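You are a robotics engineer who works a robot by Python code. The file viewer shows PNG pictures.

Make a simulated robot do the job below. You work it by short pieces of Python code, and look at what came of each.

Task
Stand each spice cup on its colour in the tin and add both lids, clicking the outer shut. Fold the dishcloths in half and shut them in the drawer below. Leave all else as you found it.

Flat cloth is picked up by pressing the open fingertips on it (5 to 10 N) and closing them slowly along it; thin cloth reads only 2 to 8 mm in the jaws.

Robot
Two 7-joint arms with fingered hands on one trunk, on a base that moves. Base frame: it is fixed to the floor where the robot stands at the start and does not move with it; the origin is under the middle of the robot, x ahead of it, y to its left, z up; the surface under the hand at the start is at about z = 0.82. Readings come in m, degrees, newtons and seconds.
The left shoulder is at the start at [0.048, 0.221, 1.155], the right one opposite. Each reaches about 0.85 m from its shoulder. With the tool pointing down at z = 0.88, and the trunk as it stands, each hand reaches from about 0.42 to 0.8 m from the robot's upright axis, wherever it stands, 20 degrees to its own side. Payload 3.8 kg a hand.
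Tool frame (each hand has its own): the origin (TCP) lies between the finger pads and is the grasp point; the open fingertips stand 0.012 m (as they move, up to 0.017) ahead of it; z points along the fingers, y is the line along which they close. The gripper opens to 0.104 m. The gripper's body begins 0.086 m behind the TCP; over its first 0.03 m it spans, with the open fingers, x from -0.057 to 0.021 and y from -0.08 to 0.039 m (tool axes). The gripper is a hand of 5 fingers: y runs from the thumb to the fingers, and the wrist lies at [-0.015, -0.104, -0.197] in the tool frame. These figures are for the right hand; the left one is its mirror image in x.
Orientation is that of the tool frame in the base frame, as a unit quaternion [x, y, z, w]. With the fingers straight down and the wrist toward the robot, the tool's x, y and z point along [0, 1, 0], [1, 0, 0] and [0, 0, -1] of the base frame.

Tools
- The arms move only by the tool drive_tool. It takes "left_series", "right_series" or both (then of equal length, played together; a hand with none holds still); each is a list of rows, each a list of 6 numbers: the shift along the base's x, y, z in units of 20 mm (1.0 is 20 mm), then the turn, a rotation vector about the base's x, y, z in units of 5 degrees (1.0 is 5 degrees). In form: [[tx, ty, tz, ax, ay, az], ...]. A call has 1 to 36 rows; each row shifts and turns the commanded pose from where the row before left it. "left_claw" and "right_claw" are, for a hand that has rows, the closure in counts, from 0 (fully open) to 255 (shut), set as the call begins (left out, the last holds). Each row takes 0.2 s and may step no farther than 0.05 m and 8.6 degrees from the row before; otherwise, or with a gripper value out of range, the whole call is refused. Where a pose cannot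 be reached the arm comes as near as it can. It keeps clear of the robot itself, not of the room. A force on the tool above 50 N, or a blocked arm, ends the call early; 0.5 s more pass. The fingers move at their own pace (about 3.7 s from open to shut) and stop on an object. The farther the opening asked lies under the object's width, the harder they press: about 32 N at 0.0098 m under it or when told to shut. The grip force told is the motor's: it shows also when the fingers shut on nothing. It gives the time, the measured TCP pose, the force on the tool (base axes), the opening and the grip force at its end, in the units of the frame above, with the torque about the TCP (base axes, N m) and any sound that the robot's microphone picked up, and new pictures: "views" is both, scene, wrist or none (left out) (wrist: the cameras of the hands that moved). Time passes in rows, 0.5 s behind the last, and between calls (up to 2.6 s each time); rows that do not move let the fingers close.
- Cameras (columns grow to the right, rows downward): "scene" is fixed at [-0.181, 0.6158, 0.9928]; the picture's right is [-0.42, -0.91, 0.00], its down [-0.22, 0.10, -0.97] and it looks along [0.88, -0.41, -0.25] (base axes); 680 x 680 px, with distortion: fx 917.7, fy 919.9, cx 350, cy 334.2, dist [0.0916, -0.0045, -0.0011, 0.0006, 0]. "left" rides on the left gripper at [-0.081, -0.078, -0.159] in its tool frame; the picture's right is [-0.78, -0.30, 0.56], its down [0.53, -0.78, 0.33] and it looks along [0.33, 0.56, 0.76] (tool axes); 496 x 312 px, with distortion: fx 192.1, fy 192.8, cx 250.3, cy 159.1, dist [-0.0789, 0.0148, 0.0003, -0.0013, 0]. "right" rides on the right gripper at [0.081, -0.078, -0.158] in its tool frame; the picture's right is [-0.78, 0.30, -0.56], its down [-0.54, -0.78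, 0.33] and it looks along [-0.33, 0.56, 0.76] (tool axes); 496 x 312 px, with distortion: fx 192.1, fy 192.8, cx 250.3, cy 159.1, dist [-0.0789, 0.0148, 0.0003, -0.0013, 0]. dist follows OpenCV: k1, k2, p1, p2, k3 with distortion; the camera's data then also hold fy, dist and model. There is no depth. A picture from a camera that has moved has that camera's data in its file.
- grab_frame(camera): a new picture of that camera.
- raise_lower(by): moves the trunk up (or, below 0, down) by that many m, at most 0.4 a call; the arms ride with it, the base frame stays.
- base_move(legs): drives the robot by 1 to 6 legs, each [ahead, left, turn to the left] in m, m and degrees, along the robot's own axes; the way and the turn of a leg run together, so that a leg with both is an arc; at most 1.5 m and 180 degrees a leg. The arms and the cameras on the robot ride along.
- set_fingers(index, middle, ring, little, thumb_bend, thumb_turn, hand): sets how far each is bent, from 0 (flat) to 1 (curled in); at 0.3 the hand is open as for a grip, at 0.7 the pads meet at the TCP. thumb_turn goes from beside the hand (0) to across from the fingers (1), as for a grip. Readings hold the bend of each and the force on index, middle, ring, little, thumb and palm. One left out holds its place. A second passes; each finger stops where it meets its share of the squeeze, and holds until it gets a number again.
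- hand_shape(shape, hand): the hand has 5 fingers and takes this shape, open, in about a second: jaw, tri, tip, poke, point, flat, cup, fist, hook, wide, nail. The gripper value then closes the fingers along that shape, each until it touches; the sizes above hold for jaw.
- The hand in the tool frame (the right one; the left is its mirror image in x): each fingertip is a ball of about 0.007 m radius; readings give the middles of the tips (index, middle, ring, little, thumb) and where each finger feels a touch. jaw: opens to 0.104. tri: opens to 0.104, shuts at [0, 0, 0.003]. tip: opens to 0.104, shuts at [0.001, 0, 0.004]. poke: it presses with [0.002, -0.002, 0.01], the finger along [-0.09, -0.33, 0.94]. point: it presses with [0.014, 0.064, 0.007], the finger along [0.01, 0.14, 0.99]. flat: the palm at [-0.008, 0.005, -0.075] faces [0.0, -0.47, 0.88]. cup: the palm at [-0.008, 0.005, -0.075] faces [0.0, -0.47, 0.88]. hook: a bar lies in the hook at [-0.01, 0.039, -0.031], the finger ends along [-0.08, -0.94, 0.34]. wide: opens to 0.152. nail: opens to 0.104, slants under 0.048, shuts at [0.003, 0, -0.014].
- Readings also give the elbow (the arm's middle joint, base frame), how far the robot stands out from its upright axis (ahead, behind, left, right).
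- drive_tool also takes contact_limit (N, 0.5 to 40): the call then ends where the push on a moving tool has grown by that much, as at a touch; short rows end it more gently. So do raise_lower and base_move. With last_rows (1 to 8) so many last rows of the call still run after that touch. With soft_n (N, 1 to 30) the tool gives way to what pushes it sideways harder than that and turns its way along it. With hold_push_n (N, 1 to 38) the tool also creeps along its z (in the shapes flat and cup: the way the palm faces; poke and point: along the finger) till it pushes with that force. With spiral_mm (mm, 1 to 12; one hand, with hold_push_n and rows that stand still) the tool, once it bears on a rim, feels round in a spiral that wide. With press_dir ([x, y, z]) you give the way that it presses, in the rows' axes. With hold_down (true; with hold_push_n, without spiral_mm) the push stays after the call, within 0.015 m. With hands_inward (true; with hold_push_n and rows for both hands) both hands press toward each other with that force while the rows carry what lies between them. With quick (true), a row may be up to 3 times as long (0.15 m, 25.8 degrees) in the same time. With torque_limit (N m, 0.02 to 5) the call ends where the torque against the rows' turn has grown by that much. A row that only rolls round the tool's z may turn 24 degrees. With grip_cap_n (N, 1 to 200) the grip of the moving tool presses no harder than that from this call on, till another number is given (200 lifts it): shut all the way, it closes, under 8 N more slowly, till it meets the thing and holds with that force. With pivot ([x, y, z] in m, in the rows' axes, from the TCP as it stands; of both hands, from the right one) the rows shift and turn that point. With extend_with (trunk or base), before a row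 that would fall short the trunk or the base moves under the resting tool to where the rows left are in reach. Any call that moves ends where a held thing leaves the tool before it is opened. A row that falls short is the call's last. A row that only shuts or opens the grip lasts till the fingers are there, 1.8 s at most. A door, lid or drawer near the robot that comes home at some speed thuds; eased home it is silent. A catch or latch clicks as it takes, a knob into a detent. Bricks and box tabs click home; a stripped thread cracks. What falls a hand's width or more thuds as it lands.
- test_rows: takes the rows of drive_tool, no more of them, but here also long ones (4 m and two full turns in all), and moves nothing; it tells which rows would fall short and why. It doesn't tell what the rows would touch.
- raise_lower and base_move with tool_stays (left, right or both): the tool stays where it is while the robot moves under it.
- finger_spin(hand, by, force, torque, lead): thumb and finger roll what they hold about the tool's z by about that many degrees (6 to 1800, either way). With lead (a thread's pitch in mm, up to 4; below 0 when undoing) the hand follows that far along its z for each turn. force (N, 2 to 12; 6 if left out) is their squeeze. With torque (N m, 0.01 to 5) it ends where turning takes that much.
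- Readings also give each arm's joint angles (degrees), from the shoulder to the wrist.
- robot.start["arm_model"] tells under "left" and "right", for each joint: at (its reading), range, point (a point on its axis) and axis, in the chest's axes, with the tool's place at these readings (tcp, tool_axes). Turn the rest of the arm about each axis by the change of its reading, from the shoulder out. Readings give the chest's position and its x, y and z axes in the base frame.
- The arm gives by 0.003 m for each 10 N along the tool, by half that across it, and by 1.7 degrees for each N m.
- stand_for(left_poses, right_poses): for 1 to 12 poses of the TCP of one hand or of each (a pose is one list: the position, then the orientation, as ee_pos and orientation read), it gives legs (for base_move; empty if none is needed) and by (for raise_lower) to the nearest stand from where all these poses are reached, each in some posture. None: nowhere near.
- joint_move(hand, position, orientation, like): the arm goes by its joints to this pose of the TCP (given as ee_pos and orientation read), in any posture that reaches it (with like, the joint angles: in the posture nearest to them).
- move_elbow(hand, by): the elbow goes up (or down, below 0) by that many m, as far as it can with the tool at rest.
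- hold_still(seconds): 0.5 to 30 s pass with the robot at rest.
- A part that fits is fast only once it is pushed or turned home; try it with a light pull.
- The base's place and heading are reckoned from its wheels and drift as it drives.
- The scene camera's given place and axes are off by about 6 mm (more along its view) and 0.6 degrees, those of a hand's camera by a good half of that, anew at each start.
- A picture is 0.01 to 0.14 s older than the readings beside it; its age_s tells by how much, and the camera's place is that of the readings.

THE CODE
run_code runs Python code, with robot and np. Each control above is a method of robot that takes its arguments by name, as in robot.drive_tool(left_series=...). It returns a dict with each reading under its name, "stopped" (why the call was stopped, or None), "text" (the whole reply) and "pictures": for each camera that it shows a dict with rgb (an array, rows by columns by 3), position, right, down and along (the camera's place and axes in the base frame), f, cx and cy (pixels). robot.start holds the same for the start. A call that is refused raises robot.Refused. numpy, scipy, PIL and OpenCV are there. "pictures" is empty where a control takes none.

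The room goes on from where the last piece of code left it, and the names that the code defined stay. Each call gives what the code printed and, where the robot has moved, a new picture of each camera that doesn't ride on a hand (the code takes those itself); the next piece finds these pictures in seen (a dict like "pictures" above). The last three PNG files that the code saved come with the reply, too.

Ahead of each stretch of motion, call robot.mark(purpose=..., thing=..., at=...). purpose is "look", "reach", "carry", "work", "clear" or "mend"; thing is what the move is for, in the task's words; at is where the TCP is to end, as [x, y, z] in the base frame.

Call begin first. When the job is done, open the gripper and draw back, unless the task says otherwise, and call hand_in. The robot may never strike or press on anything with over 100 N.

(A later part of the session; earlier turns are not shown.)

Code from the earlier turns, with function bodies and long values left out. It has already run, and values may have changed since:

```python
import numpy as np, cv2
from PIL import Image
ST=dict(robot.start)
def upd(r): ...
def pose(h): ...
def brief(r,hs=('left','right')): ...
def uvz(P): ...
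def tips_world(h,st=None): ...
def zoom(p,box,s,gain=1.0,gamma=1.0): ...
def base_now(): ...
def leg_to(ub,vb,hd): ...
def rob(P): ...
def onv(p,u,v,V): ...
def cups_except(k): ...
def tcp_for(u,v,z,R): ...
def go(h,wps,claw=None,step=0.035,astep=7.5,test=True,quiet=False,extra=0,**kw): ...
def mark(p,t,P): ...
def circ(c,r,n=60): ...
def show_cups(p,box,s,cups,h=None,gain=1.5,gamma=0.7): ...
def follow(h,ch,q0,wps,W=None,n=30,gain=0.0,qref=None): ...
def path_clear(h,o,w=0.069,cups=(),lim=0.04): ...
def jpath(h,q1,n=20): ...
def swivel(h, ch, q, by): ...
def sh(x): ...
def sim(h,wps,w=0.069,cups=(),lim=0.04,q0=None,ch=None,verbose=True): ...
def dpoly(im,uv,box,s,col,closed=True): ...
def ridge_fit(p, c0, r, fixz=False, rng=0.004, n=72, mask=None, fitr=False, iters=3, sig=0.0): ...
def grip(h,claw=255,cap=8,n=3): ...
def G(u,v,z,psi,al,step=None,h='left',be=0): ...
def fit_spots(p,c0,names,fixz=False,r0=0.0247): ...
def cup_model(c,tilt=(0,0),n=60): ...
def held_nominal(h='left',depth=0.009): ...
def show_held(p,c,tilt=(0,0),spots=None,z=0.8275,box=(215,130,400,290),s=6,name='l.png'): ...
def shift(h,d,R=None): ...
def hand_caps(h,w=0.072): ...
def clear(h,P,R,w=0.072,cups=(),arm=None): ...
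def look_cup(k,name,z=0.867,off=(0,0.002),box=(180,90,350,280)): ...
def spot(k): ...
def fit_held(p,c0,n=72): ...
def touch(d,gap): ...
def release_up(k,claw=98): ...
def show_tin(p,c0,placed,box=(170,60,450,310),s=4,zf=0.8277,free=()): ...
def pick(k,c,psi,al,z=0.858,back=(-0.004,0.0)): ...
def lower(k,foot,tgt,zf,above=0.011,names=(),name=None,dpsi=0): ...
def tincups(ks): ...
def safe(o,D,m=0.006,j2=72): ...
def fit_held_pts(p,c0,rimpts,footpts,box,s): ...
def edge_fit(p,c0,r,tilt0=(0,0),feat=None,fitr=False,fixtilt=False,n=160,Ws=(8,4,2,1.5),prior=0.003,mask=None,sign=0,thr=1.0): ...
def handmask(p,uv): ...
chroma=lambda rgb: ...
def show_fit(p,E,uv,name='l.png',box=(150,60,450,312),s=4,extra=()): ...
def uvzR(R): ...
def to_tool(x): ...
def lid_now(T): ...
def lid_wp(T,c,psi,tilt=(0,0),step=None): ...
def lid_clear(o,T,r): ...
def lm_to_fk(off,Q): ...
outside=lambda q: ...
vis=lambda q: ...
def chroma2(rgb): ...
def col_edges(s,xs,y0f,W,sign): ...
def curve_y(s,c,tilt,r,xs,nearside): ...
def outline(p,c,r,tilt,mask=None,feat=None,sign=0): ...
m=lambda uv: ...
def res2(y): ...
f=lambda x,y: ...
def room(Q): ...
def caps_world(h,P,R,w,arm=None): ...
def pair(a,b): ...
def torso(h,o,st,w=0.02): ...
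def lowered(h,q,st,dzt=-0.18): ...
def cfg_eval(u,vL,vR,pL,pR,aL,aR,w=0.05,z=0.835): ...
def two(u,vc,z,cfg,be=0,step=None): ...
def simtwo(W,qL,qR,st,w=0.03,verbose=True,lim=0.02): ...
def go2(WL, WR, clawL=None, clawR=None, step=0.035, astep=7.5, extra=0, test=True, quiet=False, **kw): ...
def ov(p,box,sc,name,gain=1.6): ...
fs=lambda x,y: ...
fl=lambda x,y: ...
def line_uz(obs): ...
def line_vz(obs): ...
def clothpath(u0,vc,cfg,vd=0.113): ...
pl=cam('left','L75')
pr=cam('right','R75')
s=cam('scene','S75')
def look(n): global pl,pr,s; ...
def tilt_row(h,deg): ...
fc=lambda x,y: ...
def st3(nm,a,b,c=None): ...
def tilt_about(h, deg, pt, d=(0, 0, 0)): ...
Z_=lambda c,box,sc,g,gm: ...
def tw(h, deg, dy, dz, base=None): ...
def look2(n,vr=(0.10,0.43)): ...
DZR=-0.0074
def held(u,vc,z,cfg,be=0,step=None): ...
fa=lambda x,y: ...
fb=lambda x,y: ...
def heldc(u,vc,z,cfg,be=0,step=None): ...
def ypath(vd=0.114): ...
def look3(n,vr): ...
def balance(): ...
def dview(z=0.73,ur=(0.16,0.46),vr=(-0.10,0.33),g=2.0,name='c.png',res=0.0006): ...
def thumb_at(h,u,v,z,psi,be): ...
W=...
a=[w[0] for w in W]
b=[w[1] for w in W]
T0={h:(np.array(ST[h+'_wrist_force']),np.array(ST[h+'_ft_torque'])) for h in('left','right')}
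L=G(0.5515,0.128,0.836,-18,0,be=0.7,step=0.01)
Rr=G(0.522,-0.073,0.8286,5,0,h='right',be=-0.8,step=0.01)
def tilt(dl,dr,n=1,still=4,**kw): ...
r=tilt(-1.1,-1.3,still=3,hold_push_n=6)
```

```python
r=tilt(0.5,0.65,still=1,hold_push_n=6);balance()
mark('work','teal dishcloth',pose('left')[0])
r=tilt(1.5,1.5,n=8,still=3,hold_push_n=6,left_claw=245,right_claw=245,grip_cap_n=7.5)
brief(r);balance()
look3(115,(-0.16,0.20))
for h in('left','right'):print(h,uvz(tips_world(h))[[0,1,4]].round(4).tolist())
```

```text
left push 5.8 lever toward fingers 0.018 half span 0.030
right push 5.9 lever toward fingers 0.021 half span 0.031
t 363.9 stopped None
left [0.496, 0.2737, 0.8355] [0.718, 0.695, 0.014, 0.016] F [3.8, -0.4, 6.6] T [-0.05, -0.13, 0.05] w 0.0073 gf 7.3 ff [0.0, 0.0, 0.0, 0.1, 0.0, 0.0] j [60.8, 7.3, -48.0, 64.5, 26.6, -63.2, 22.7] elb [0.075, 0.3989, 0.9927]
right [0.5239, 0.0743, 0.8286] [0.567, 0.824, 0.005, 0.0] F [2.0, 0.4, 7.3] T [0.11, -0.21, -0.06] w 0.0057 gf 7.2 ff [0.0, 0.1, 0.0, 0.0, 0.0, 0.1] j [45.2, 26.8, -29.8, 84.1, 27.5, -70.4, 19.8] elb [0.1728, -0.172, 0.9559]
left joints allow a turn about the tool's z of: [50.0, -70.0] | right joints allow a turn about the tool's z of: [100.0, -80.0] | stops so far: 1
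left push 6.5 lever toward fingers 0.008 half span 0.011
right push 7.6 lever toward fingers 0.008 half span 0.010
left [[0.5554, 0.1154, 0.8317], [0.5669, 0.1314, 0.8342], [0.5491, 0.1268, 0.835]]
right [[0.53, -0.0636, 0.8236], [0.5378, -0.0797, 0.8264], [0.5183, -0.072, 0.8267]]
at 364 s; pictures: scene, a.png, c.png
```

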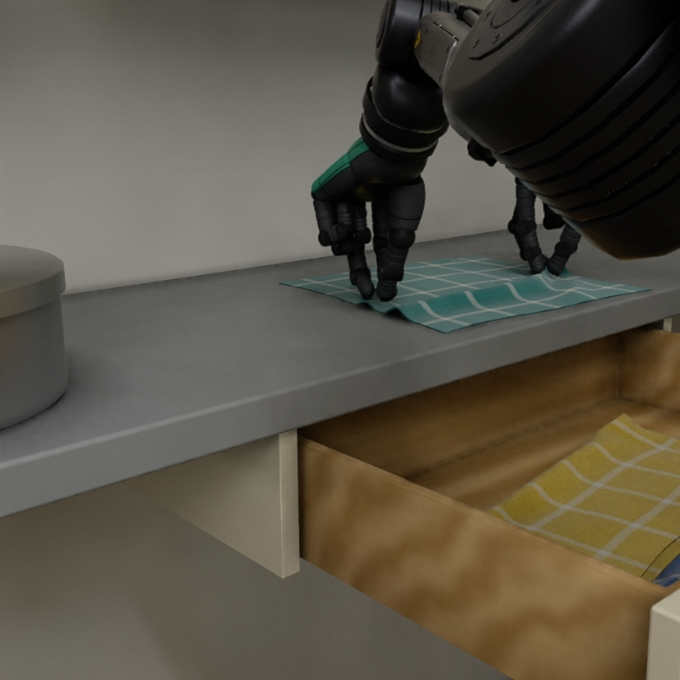

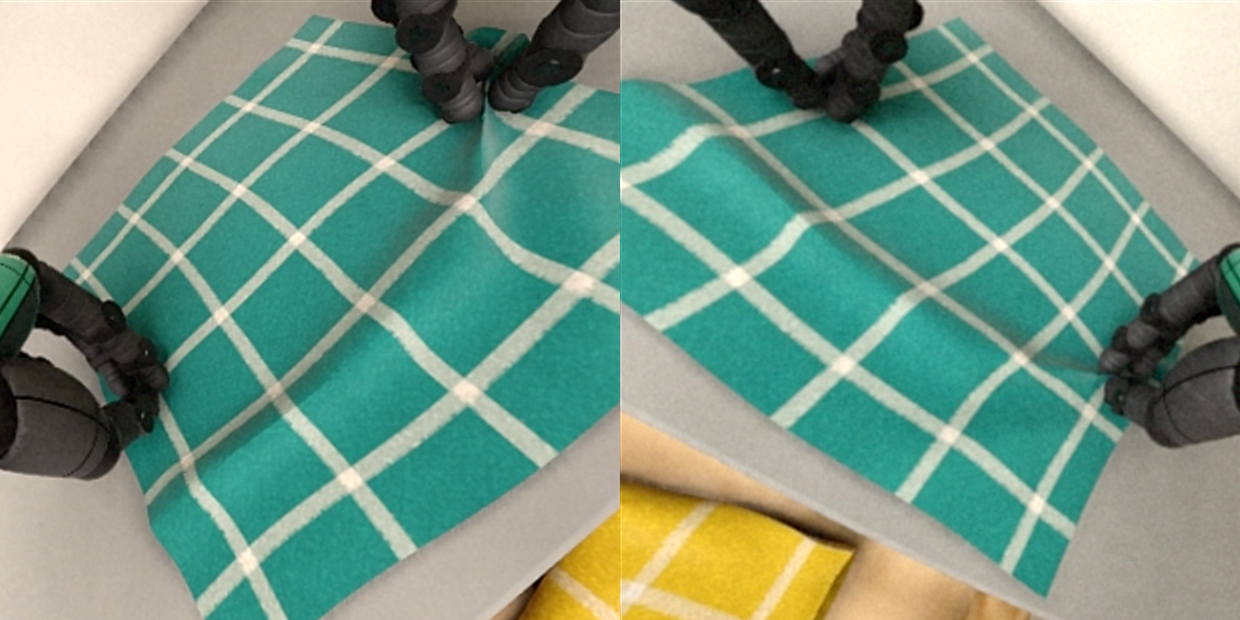

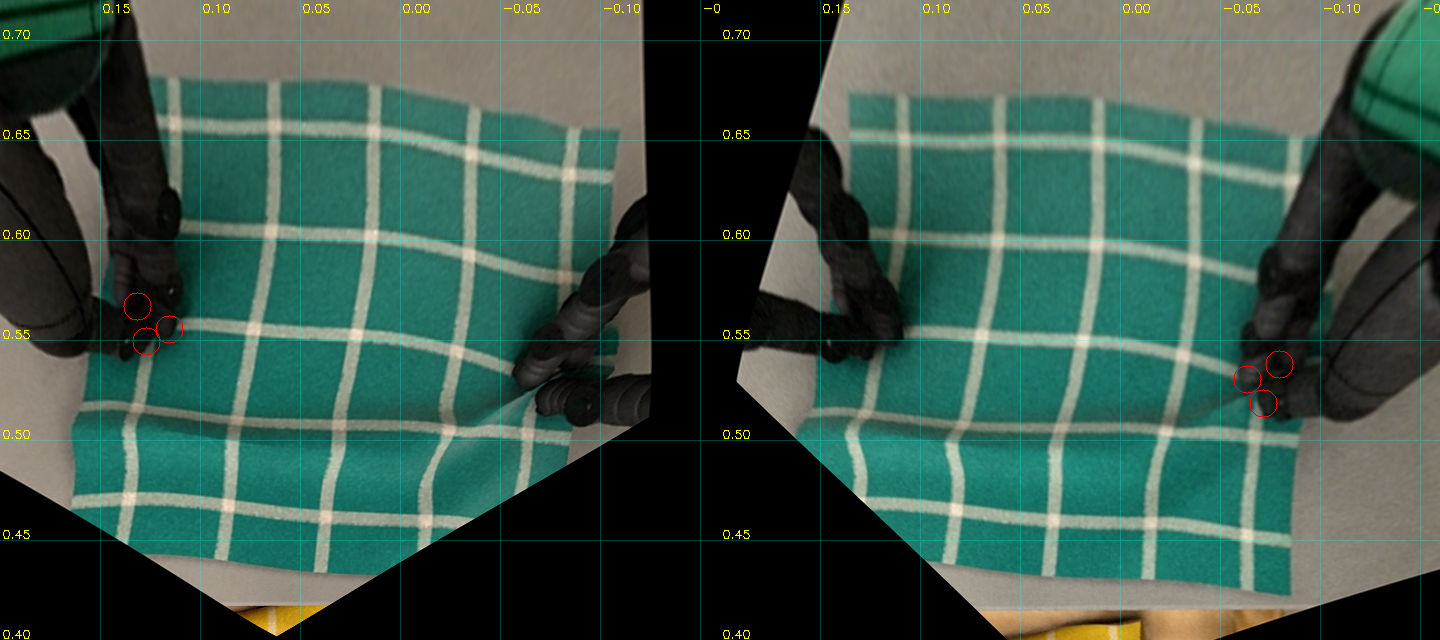

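```python
Image.fromarray(np.hstack([zoom(pl,(340,0,496,110),5,2.0,0.8),zoom(pr,(0,0,156,110),5,2.0,0.8)])).save('a.png')
Image.fromarray(zoom(s,(260,220,680,350),3.5,2.0,0.8)).save('b.png')
print(ST['left_fingertips'],ST['right_fingertips'])
```

```text
Traceback (most recent call last):
  File "code197", line 2, in <module>
    Image.fromarray(zoom(s,(260,220,680,350),3.5,2.0,0.8)).save('b.png')
                    ~~~~^^^^^^^^^^^^^^^^^^^^^^^^^^^^^^^^^
  File "code9", line 9, in zoom
    return cv2.warpAffine((a*255).astype(np.uint8),M,((x1-x0)*s,(y1-y0)*s),flags=cv2.INTER_CUBIC)
           ~~~~~~~~~~~~~~^^^^^^^^^^^^^^^^^^^^^^^^^^^^^^^^^^^^^^^^^^^^^^^^^^^^^^^^^^^^^^^^^^^^^^^^
cv2.error: OpenCV(4.12.0) :-1: error: (-5:Bad argument) in function 'warpAffine'
> Overload resolution failed:
>  - Can't parse 'dsize'. Sequence item with index 0 has a wrong type
>  - Can't parse 'dsize'. Sequence item with index 0 has a wrong type
at 364 s; pictures: a.png
```

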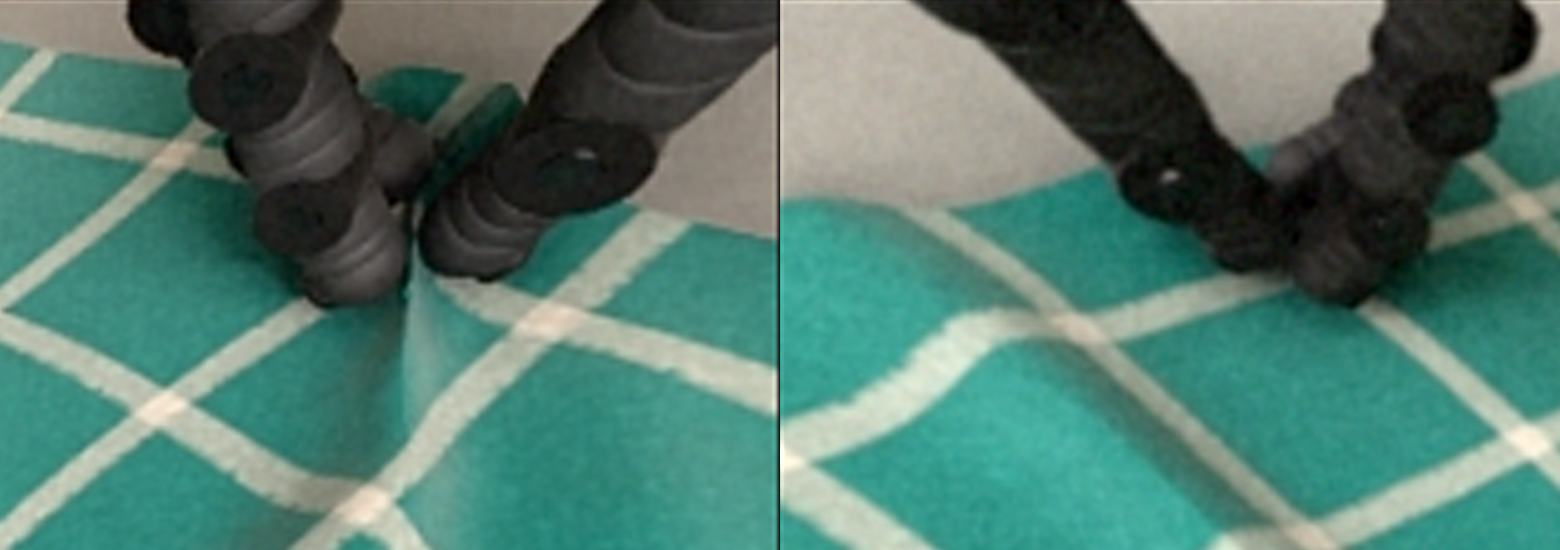

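```python
L1=G(0.548,0.128,0.842,-17,0,be=1.2,step=0.005);L2=G(0.5445,0.129,0.8375,-16,0,be=0.7,step=0.002)
mark('mend','teal dishcloth',L2[0])
r=go('left',[L1,L2],claw=139,quiet=True,extra=1)
T0['left']=(np.array(ST['left_wrist_force']),np.array(ST['left_ft_torque']));print(T0['left'],r['stopped'],r['left_grip_width'])
r=upd(robot.drive_tool(left_series=[[0.]*6]*7,hold_push_n=7))
brief(r);balance()
look3(116,(-0.16,0.20))
for h in('left','right'):print(h,uvz(tips_world(h))[[0,1,4]].round(4).tolist())
```

```text
(array([ 0.3, -0.2,  0.4]), array([ 0.02, -0.01,  0.01])) None 0.0471
t 367.6 stopped None
left [0.4871, 0.2745, 0.836] [0.709, 0.705, 0.004, 0.003] F [-0.1, 1.2, 8.1] T [0.07, -0.08, 0.08] w 0.0476 gf 0.1 ff [0.0, 0.0, 0.1, 0.1, 0.1, 0.0] j [60.6, 7.4, -48.0, 65.7, 26.1, -66.3, 24.4] elb [0.0739, 0.4, 0.9917]
right [0.5234, 0.0742, 0.8284] [0.567, 0.824, 0.005, 0.001] F [2.7, -0.4, 6.6] T [0.09, -0.18, -0.05] w 0.0025 gf 0.3 ff [0.0, 0.0, 0.0, 0.1, 0.1, 0.0] j [45.3, 26.8, -29.9, 84.0, 27.5, -70.5, 19.8] elb [0.1728, -0.172, 0.9559]
left joints allow a turn about the tool's z of: [60.0, -70.0] | stops so far: 1
left push 7.7 lever toward fingers 0.010 half span 0.031
right push 6.9 lever toward fingers 0.003 half span 0.008
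left [[0.5711, 0.1124, 0.8323], [0.5754, 0.1298, 0.8315], [0.5131, 0.1396, 0.8319]]
right [[0.5289, -0.0633, 0.8229], [0.5389, -0.0797, 0.8255], [0.5156, -0.0736, 0.8251]]
at 368 s; pictures: scene, a.png, c.png
```

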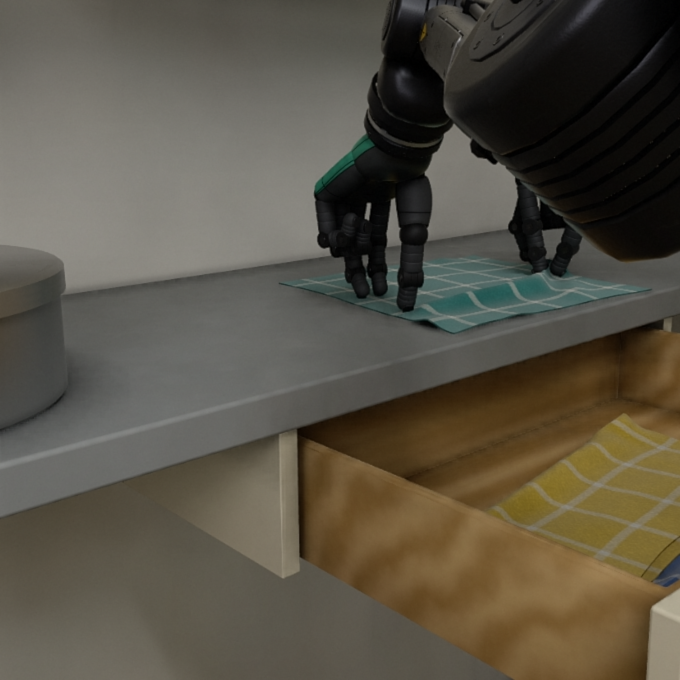

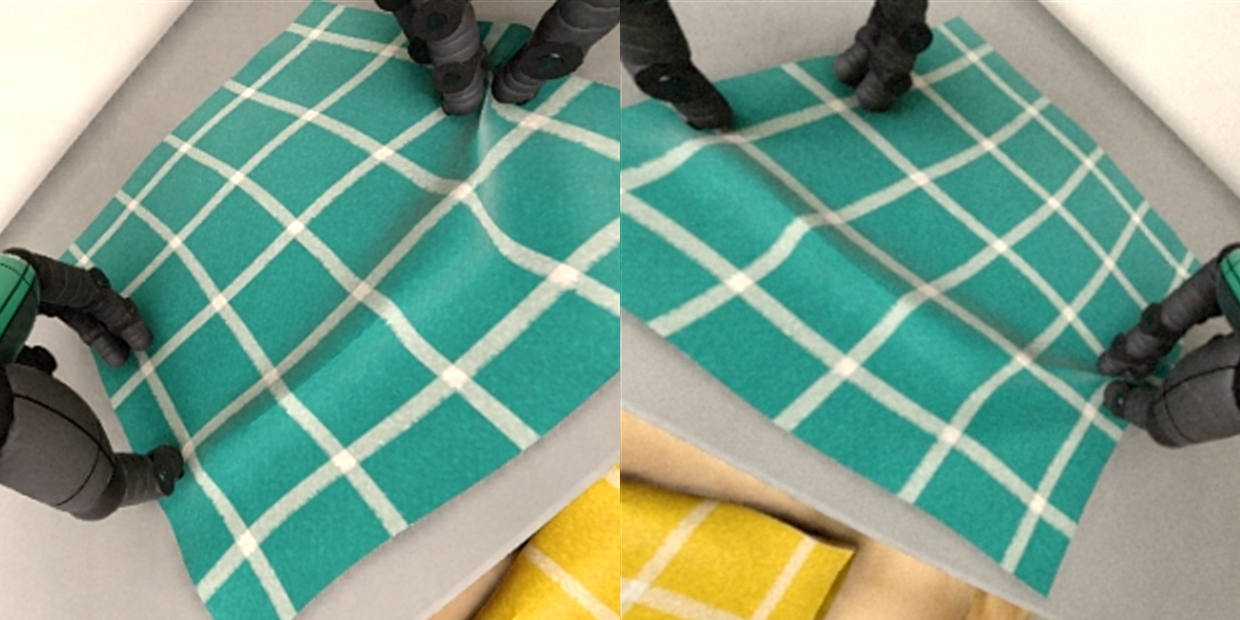

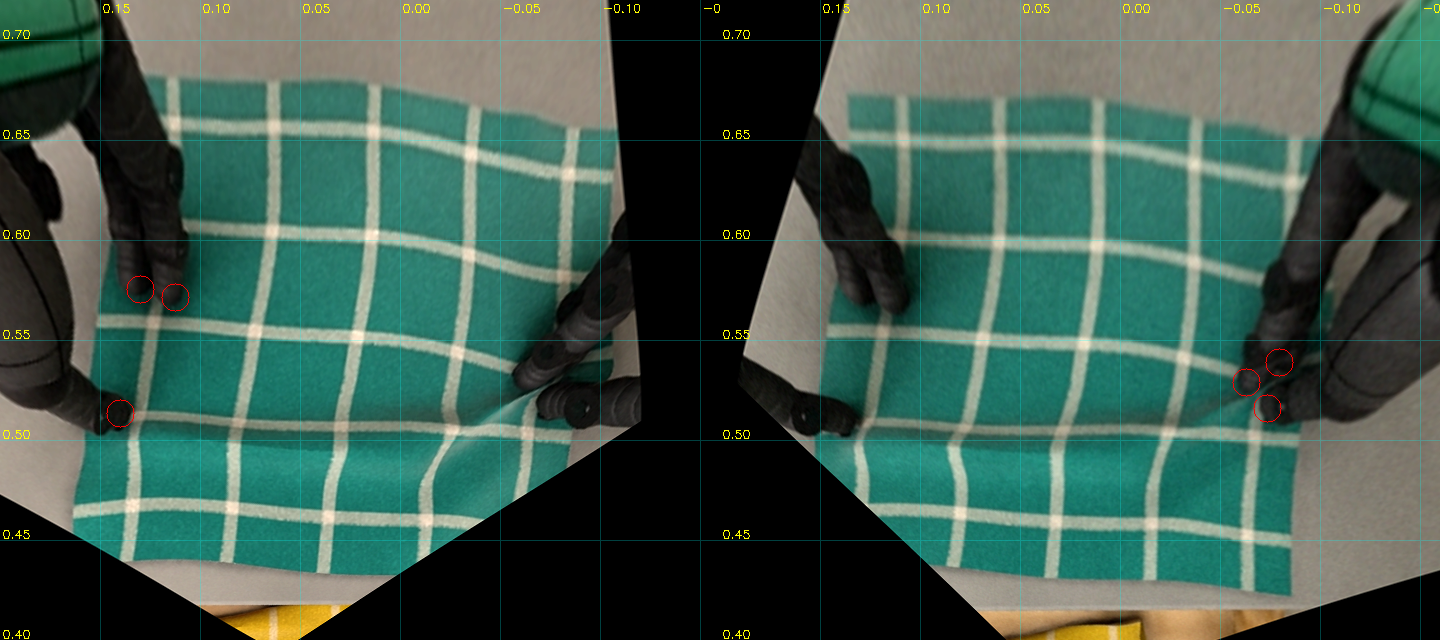

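```python
R=pose('left')[1]
mark('work','teal dishcloth',pose('left')[0])
r=upd(robot.drive_tool(left_series=[[0,0,0]+list(R.apply([-0.5,0,0])/5),[0.]*6],hold_push_n=7));balance()
rows=[[0,0,0]+list(R.apply([-0.32,0,0])/5)]*7+[[0.]*6]*4
r=upd(robot.drive_tool(left_series=rows,hold_push_n=7,left_claw=245,grip_cap_n=7.5))
brief(r);balance()
look3(117,(-0.16,0.20))
for h in('left','right'):print(h,uvz(tips_world(h))[[0,1,4]].round(4).tolist())
```

```text
left push 7.7 lever toward fingers 0.003 half span 0.030
right push 6.3 lever toward fingers 0.002 half span 0.008
t 371.0 stopped None
left [0.4859, 0.2734, 0.8348] [0.708, 0.706, 0.015, 0.017] F [-3.1, 0.1, 5.9] T [0.03, 0.07, 0.01] w 0.0092 gf 7.5 ff [0.1, 0.1, 0.0, 0.0, 0.0, 0.0] j [59.0, 8.5, -48.0, 68.4, 24.6, -64.9, 25.8] elb [0.068, 0.4039, 0.9851]
right [0.5226, 0.074, 0.8286] [0.567, 0.824, 0.004, 0.001] F [2.3, 0.2, 5.6] T [0.09, -0.16, -0.05] w 0.0024 gf 1.0 ff [0.0, 0.1, 0.0, 0.0, 0.0, 0.2] j [45.2, 26.8, -29.8, 84.1, 27.6, -70.6, 19.8] elb [0.1728, -0.172, 0.9559]
left joints allow a turn about the tool's z of: [60.0, -70.0] | stops so far: 1
left push 5.6 lever toward fingers -0.007 half span 0.012
right push 5.9 lever toward fingers 0.001 half span 0.008
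left [[0.5464, 0.1191, 0.8319], [0.5522, 0.1352, 0.8328], [0.5351, 0.1317, 0.8329]]
right [[0.5281, -0.0633, 0.8231], [0.5381, -0.0797, 0.8257], [0.5149, -0.0742, 0.8256]]
at 371 s; pictures: scene, a.png, c.png
```

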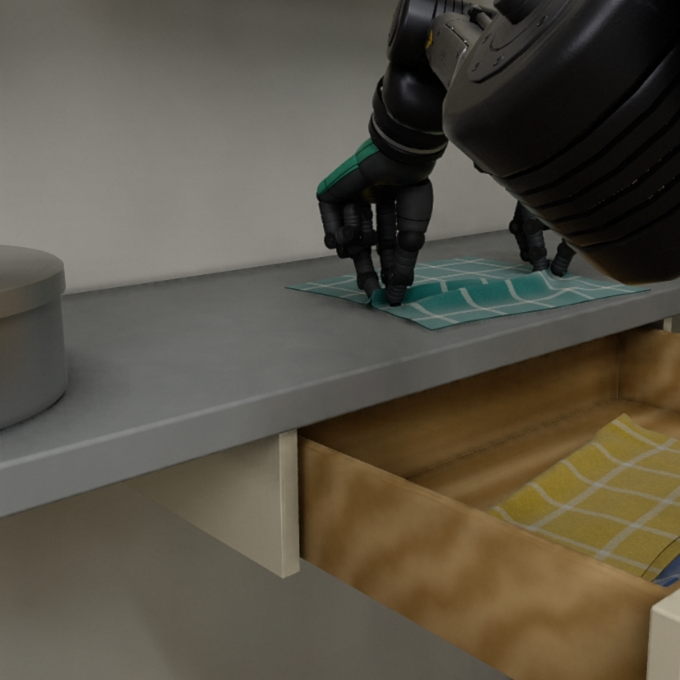

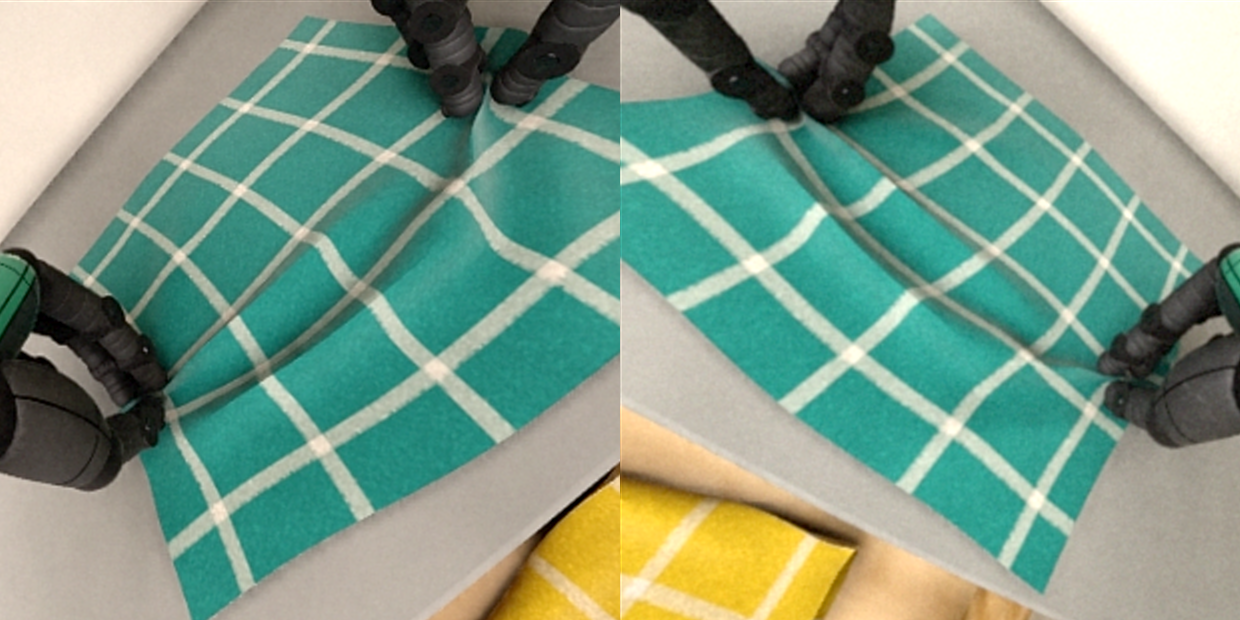

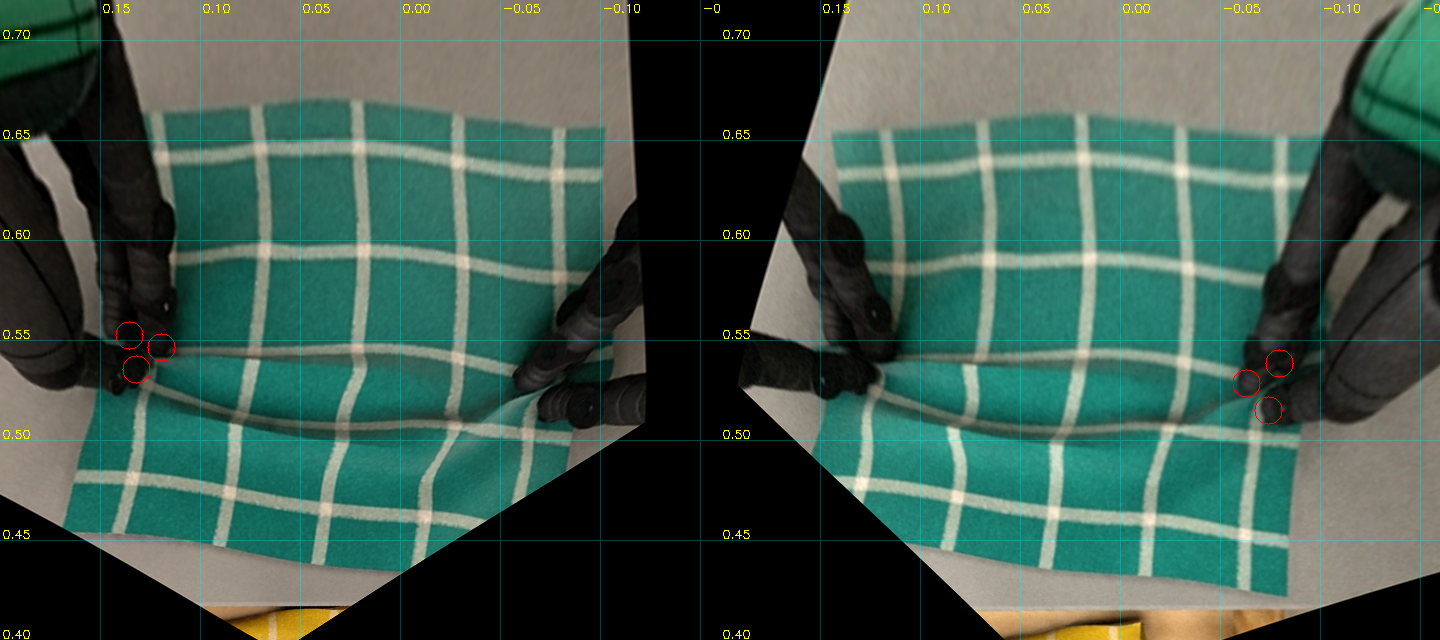

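```python
mark('carry','teal dishcloth',pose('left')[0]+[0,0,0.032])
r=upd(robot.drive_tool(left_series=[[0.]*6,[0,0,0.03,0,0,0]],right_series=[[0.]*6,[0,0,0.03,0,0,0]],left_claw=255,right_claw=255,grip_cap_n=6.5))
brief(r)
rows=[[0,0,z/0.02,0,0,0] for z in(0.001,0.002,0.003,0.005,0.006,0.007,0.007)]
r=upd(robot.drive_tool(left_series=rows,right_series=rows));brief(r)
look(118)
Image.fromarray(np.hstack([zoom(pl,(340,0,496,130),4,2.0,0.8),zoom(pr,(0,0,156,130),4,2.0,0.8)])).save('b.png')
for h in('left','right'):print(h,uvz(tips_world(h))[[0,1,4]].round(4).tolist())
```

```text
t 371.9 stopped None
left [0.4856, 0.2736, 0.8349] [0.708, 0.706, 0.015, 0.017] F [-2.2, -0.3, 5.7] T [0.02, 0.07, 0.01] w 0.008 gf 6.2 ff [0.0, 0.0, 0.0, 0.0, 0.0, 0.1] j [58.9, 8.6, -48.0, 68.6, 24.6, -65.0, 25.8] elb [0.067, 0.4039, 0.9848]
right [0.523, 0.0737, 0.8287] [0.567, 0.824, 0.005, 0.001] F [2.3, -0.3, 5.8] T [0.11, -0.22, -0.05] w 0.0028 gf 6.8 ff [0.1, 0.1, 0.0, 0.1, 0.0, 0.1] j [45.2, 26.9, -29.8, 84.2, 27.5, -70.5, 19.8] elb [0.1728, -0.172, 0.9559]
left joints allow a turn about the tool's z of: [60.0, -70.0] | right joints allow a turn about the tool's z of: [100.0, -80.0] | stops so far: 1
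t 373.8 stopped None
left [0.4864, 0.2741, 0.8634] [0.708, 0.706, 0.016, 0.016] F [0.1, -0.2, -0.2] T [0.0, -0.01, 0.0] w 0.0017 gf 6.5 ff [0.0, 0.1, 0.0, 0.0, 0.0, 0.0] j [60.7, 8.9, -46.9, 71.0, 25.4, -68.8, 25.6] elb [0.072, 0.4069, 0.9931]
right [0.5219, 0.0738, 0.8551] [0.567, 0.824, 0.002, -0.001] F [-0.6, -0.3, -0.8] T [0.09, -0.12, 0.0] w 0.0022 gf 6.4 ff [0.0, 0.1, 0.1, 0.0, 0.1, 0.1] j [47.0, 27.2, -29.1, 86.4, 28.5, -74.6, 20.0] elb [0.179, -0.172, 0.9632]
left joints allow a turn about the tool's z of: [60.0, -70.0] | right joints allow a turn about the tool's z of: [110.0, -80.0] | stops so far: 1
left [[0.5463, 0.1187, 0.8599], [0.5506, 0.1366, 0.8604], [0.5372, 0.1311, 0.8617]]
right [[0.5264, -0.0626, 0.8505], [0.5337, -0.0816, 0.8515], [0.5151, -0.0736, 0.8535]]
at 374 s; pictures: scene, a.png, b.png
```

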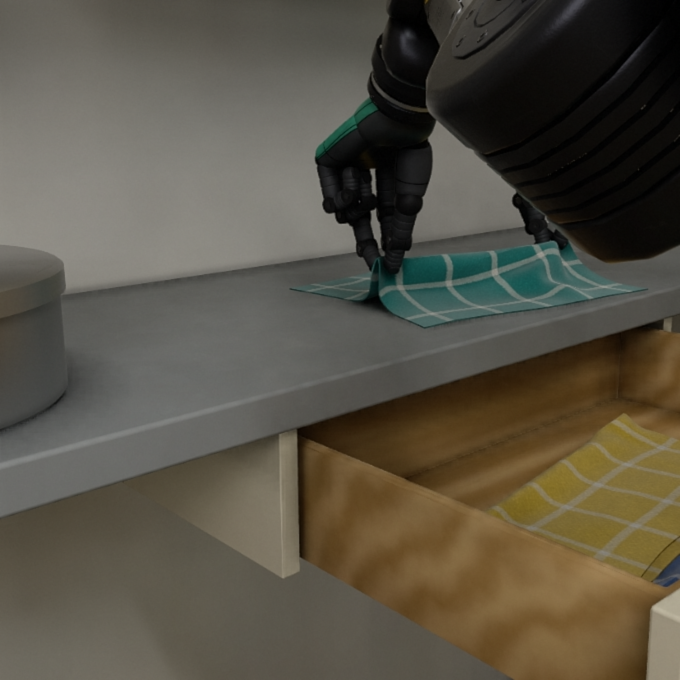

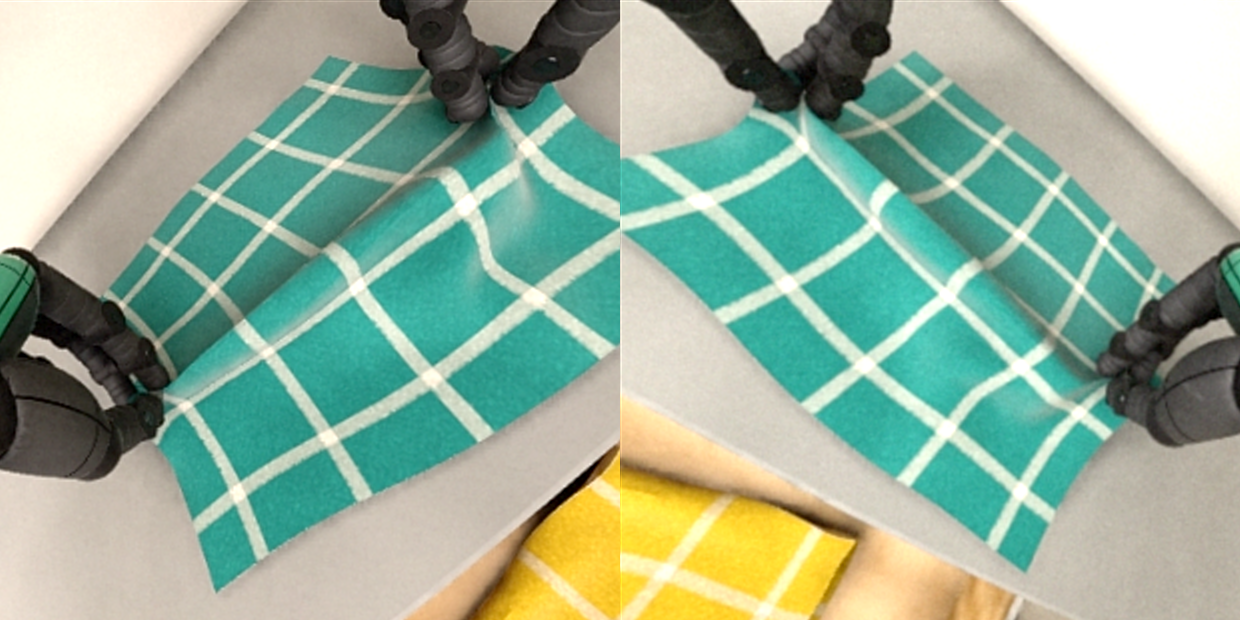

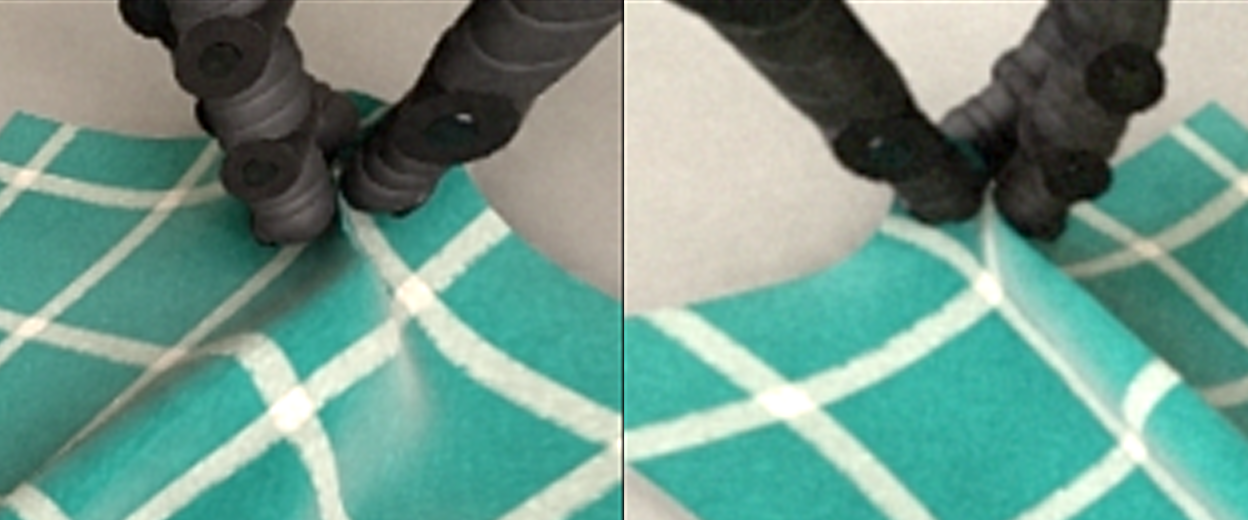

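```python
look3(119,(-0.16,0.20))
Image.fromarray(zoom(s,(270,220,660,340),3,2.0,0.8)).save('b.png')
```

```text
at 374 s; pictures: a.png, c.png, b.png
```

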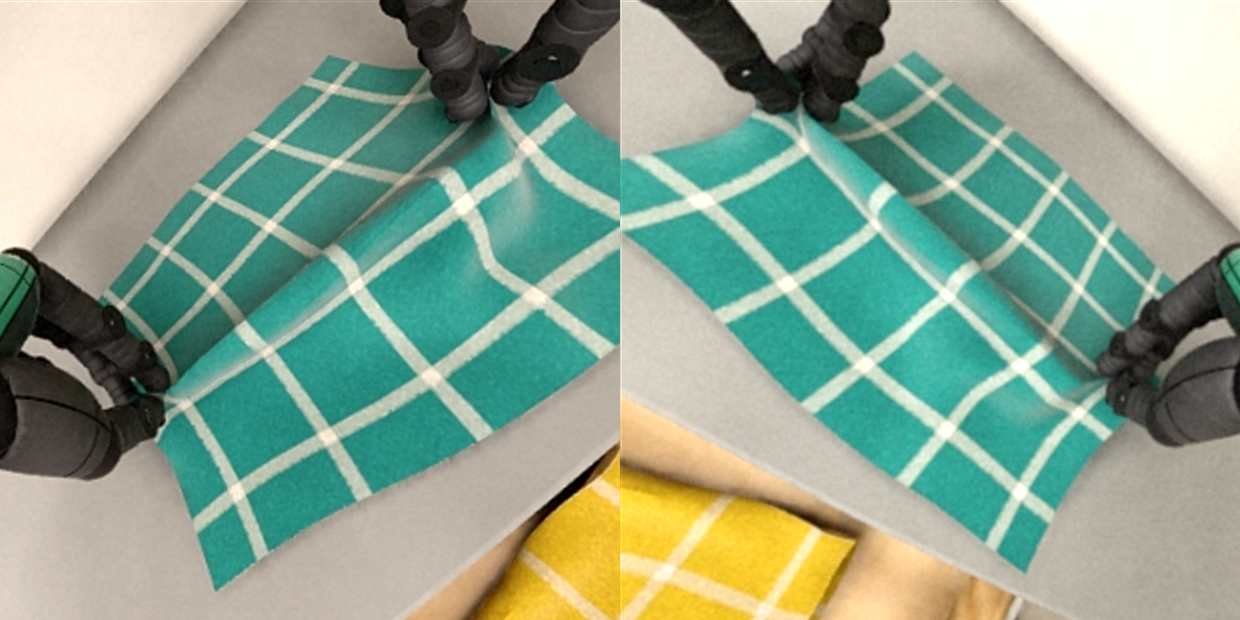

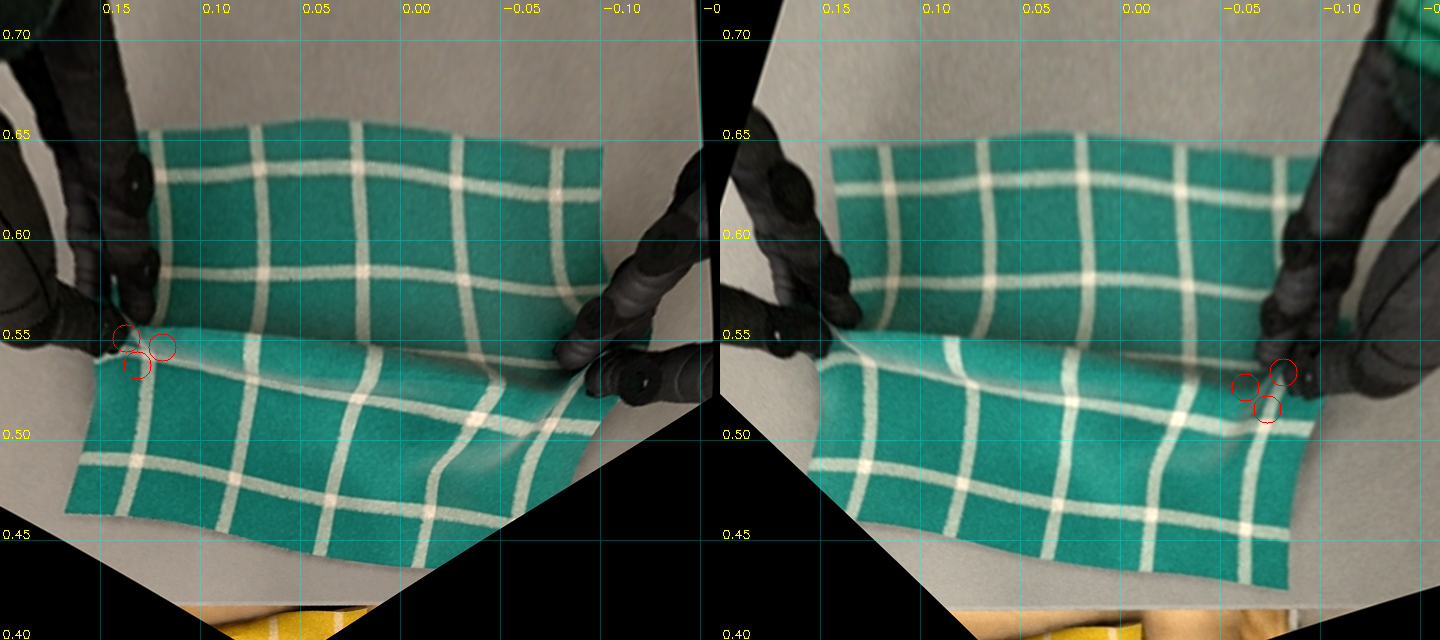

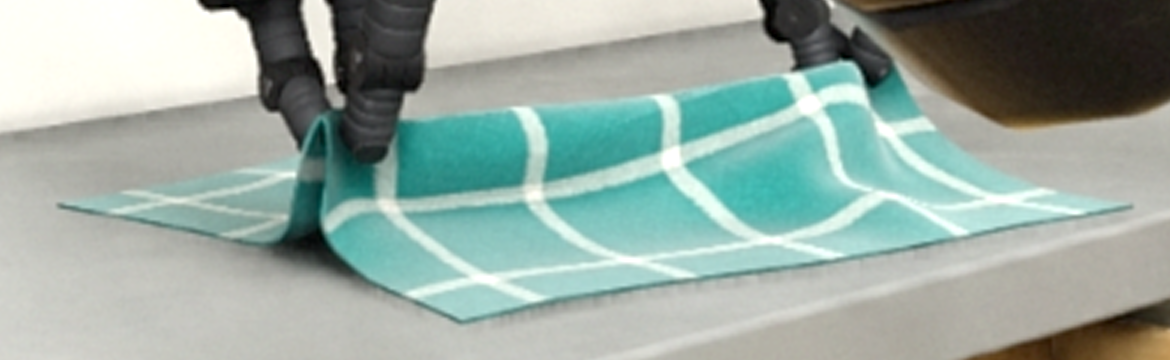

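```python
def pairwp(u,v,z,ang,be=0,sep=0.201,step=None):
    a=np.radians(ang);d=np.array([-np.sin(a),np.cos(a)])*sep/2
    return G(u+d[0],v+d[1],z,-10+ang,0,step=step,h='left',be=be+0.8),G(u-d[0],v-d[1],z+DZR-0.001,11+ang,0,step=step,h='right',be=be-0.8)
print([uvz(x[0]).round(4) for x in pairwp(0.5325,0.028,0.8595,-6,1.5)],uvz(pose('left')[0]),uvz(pose('right')[0]))
qL=np.array(ST['left_joint angles']);qR=np.array(ST['right_joint angles'])
Wa=[pairwp(0.530,0.028,0.895,-6,1,step=0.012),pairwp(0.515,0.032,0.928,-5,0,step=0.015),pairwp(0.48,0.045,0.94,-3,0,step=0.018)]
o=simtwo(Wa,qL,qR,None,0.004,verbose=True,lim=0.03)
q2L=o['left'][-1][0];q2R=o['right'][-1][0]
Wb=[pairwp(0.352,0.045,0.94,-3),pairwp(0.30,0.08,0.92,0),pairwp(0.25,0.105,0.89,2),pairwp(0.24,0.105,0.86,2),pairwp(0.24,0.105,0.82,2),pairwp(0.29,0.105,0.80,2,-8),pairwp(0.335,0.105,0.745,2,-8)]
o=simtwo(Wb,q2L,q2R,(-0.243,0.13,0),0.004,verbose=True,lim=0.03)
print(base_now(),leg_to(-0.243,0.13,0))
```

```text
[array([0.5429, 0.128 , 0.8635]), array([ 0.5219, -0.072 ,  0.8551])] [0.5431 0.1294 0.8634] [ 0.522  -0.0729  0.8551]
  wp 0 [ 63.   9. -46.  73.  27. -74.  26.] elb [0.19 0.37 1.01] err 0.0000
  wp 1 [ 65.  10. -45.  79.  28. -81.  28.] elb [0.19 0.38 1.01] err 0.0000
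  wp 2 [ 61.  14. -44.  91.  27. -88.  33.] elb [0.18 0.4  1.  ] err 0.0000
   {'counter': (0.0293, 'thumb', 0)}
  left err 0.0000 j2max 14 j2min 9 j4 71..91 j6min -88 {'counter': (0.0293, 'thumb', 0)} torso (0.308, 'elbow', array([0.18, 0.37, 0.99]))
  wp 0 [ 50.  28. -28.  89.  30. -79.  20.] elb [ 0.13 -0.22  0.97] err 0.0000
  wp 1 [ 52.  28. -28.  93.  32. -85.  20.] elb [ 0.14 -0.22  0.98] err 0.0000
  wp 2 [ 49.  30. -27. 101.  33. -89.  22.] elb [ 0.13 -0.23  0.97] err 0.0000
   {'counter': (0.0209, 'thumb', 0)}
  right err 0.0000 j2max 30 j2min 27 j4 87..101 j6min -89 {'counter': (0.0209, 'thumb', 0)} torso (0.346, 'elbow', array([ 0.13, -0.22,  0.96]))
  pair (0.016, 'camera', 'camera')
  wp 0 [ 62.  13. -44.  89.  27. -87.  32.] elb [0.05 0.4  1.  ] err 0.0001
  wp 1 [ 52.  22. -43. 106.  25. -92.  38.] elb [0.01 0.44 0.97] err 0.0000
  wp 2 [ 43.  30. -43. 119.  23. -92.  44.] elb [-0.03  0.48  0.95] err 0.0000
  wp 3 [ 39.  31. -45. 120.  20. -89.  45.] elb [-0.05  0.49  0.94] err 0.0000
  wp 4 [ 35.  32. -47. 117.  16. -83.  46.] elb [-0.06  0.49  0.93] err 0.0000
  wp 5 [ 43.  25. -46.  99.  24. -82.  38.] elb [-0.02  0.46  0.94] err 0.0001
  wp 6 [ 46.  19. -48.  81.  23. -71.  34.] elb [-0.01  0.43  0.94] err 0.0001
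   {'dfloor': (0.0174, 'index', 69)}
  left err 0.0001 j2max 32 j2min 13 j4 81..120 j6min -92 {'dfloor': (0.0174, 'index', 69)} torso (0.306, 'elbow', array([-0.01,  0.43,  0.94]))
  wp 0 [ 49.  30. -27. 100.  34. -88.  21.] elb [-0.01 -0.22  0.98] err 0.0001
  wp 1 [ 42.  31. -28. 110.  32. -90.  25.] elb [-0.03 -0.23  0.96] err 0.0001
  wp 2 [ 35.  33. -31. 119.  28. -88.  29.] elb [-0.06 -0.23  0.94] err 0.0000
  wp 3 [ 30.  34. -32. 120.  26. -84.  30.] elb [-0.08 -0.24  0.93] err 0.0001
  wp 4 [ 27.  34. -33. 117.  23. -78.  30.] elb [-0.09 -0.24  0.92] err 0.0001
  wp 5 [ 38.  26. -36.  98.  28. -81.  23.] elb [-0.04 -0.2   0.93] err 0.0001
  wp 6 [ 42.  21. -38.  80.  27. -70.  18.] elb [-0.02 -0.18  0.94] err 0.0001
   {'counter': (0.0186, 'ring', 69), 'dfloor': (0.0088, 'index', 69)}
  right err 0.0001 j2max 34 j2min 21 j4 80..120 j6min -90 {'counter': (0.0186, 'ring', 69), 'dfloor': (0.0088, 'index', 69)} torso (0.303, 'elbow', array([-0.02, -0.18,  0.94]))
  pair (0.008, 'camera', 'camera')
(np.float64(-0.11532768923200704), np.float64(0.1300255901598051), 0.0) [-0.12767231076799296, -2.5590159805088562e-05, 0.0]
at 374 s; pictures: none, as the robot has not moved
```

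```python
print([j['range'] for j in robot.start['arm_model']['left']['joints']] if 'joints' in robot.start['arm_model']['left'] else robot.start['arm_model']['left'].keys())
def pairwp(u,v,z,ang,be=0,sep=0.201,step=None,toe=2):
    a=np.radians(ang);d=np.array([-np.sin(a),np.cos(a)])*sep/2
    return G(u+d[0],v+d[1],z,-10-toe+ang,0,step=step,h='left',be=be+0.8),G(u-d[0],v-d[1],z+DZR-0.001,11+toe+ang,0,step=step,h='right',be=be-0.8)
Wa=[pairwp(0.530,0.028,0.895,-6,2,step=0.012,toe=0.5),pairwp(0.515,0.032,0.925,-5,3,step=0.014,toe=1.3),pairwp(0.48,0.045,0.937,-3,4,step=0.016)]
o=simtwo(Wa,qL,qR,None,0.004,verbose=False,lim=0.03)
mark('carry','teal dishcloth',Wa[-1][0][0])
r=go2([w[0] for w in Wa],[w[1] for w in Wa])
look(120)
```

```text
dict_keys(['at', 'range', 'point', 'axis', 'slides', 'tcp', 'tool_axes'])
  left err 0.0000 j2max 16 j2min 9 j4 71..95 j6min -84 {'counter': (0.0292, 'thumb', 0)} torso (0.308, 'elbow', array([0.18, 0.37, 0.99]))
  right err 0.0000 j2max 32 j2min 27 j4 87..104 j6min -84 {'counter': (0.0209, 'thumb', 0)} torso (0.346, 'elbow', array([ 0.13, -0.22,  0.96]))
  pair (0.02, 'camera', 'camera')
t 376.6 stopped None
left [0.4261, 0.2743, 0.9404] [0.701, 0.711, 0.03, 0.031] F [0.2, -0.2, -0.3] T [0.0, -0.01, -0.01] w 0.0 gf 6.6 ff [0.0, 0.0, 0.0, 0.0, 0.0, 0.1] j [57.9, 16.3, -43.5, 95.0, 25.4, -83.5, 31.3] elb [0.05, 0.4411, 0.986]
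right [0.471, 0.0774, 0.9318] [0.532, 0.846, 0.025, 0.014] F [-0.8, -0.7, -0.3] T [0.1, -0.1, 0.02] w 0.0022 gf 6.4 ff [0.0, 0.0, 0.0, 0.0, 0.0, 0.0] j [45.3, 31.6, -25.5, 104.4, 32.8, -84.6, 21.3] elb [0.1741, -0.196, 0.967]
left joints allow a turn about the tool's z of: [110.0, -70.0] | right joints allow a turn about the tool's z of: [60.0, -130.0] | stops so far: 1
left uvz [0.4852 0.1462 0.9404] elbow [0.1696 0.4102 0.986 ] err [ 0.2645  0.7761 -0.586 ]
right uvz [ 0.4741 -0.0554  0.9318] elbow [ 0.1133 -0.2364  0.967 ] err [-0.4318 -0.0225 -0.7938]
at 377 s; pictures: scene, a.png
```

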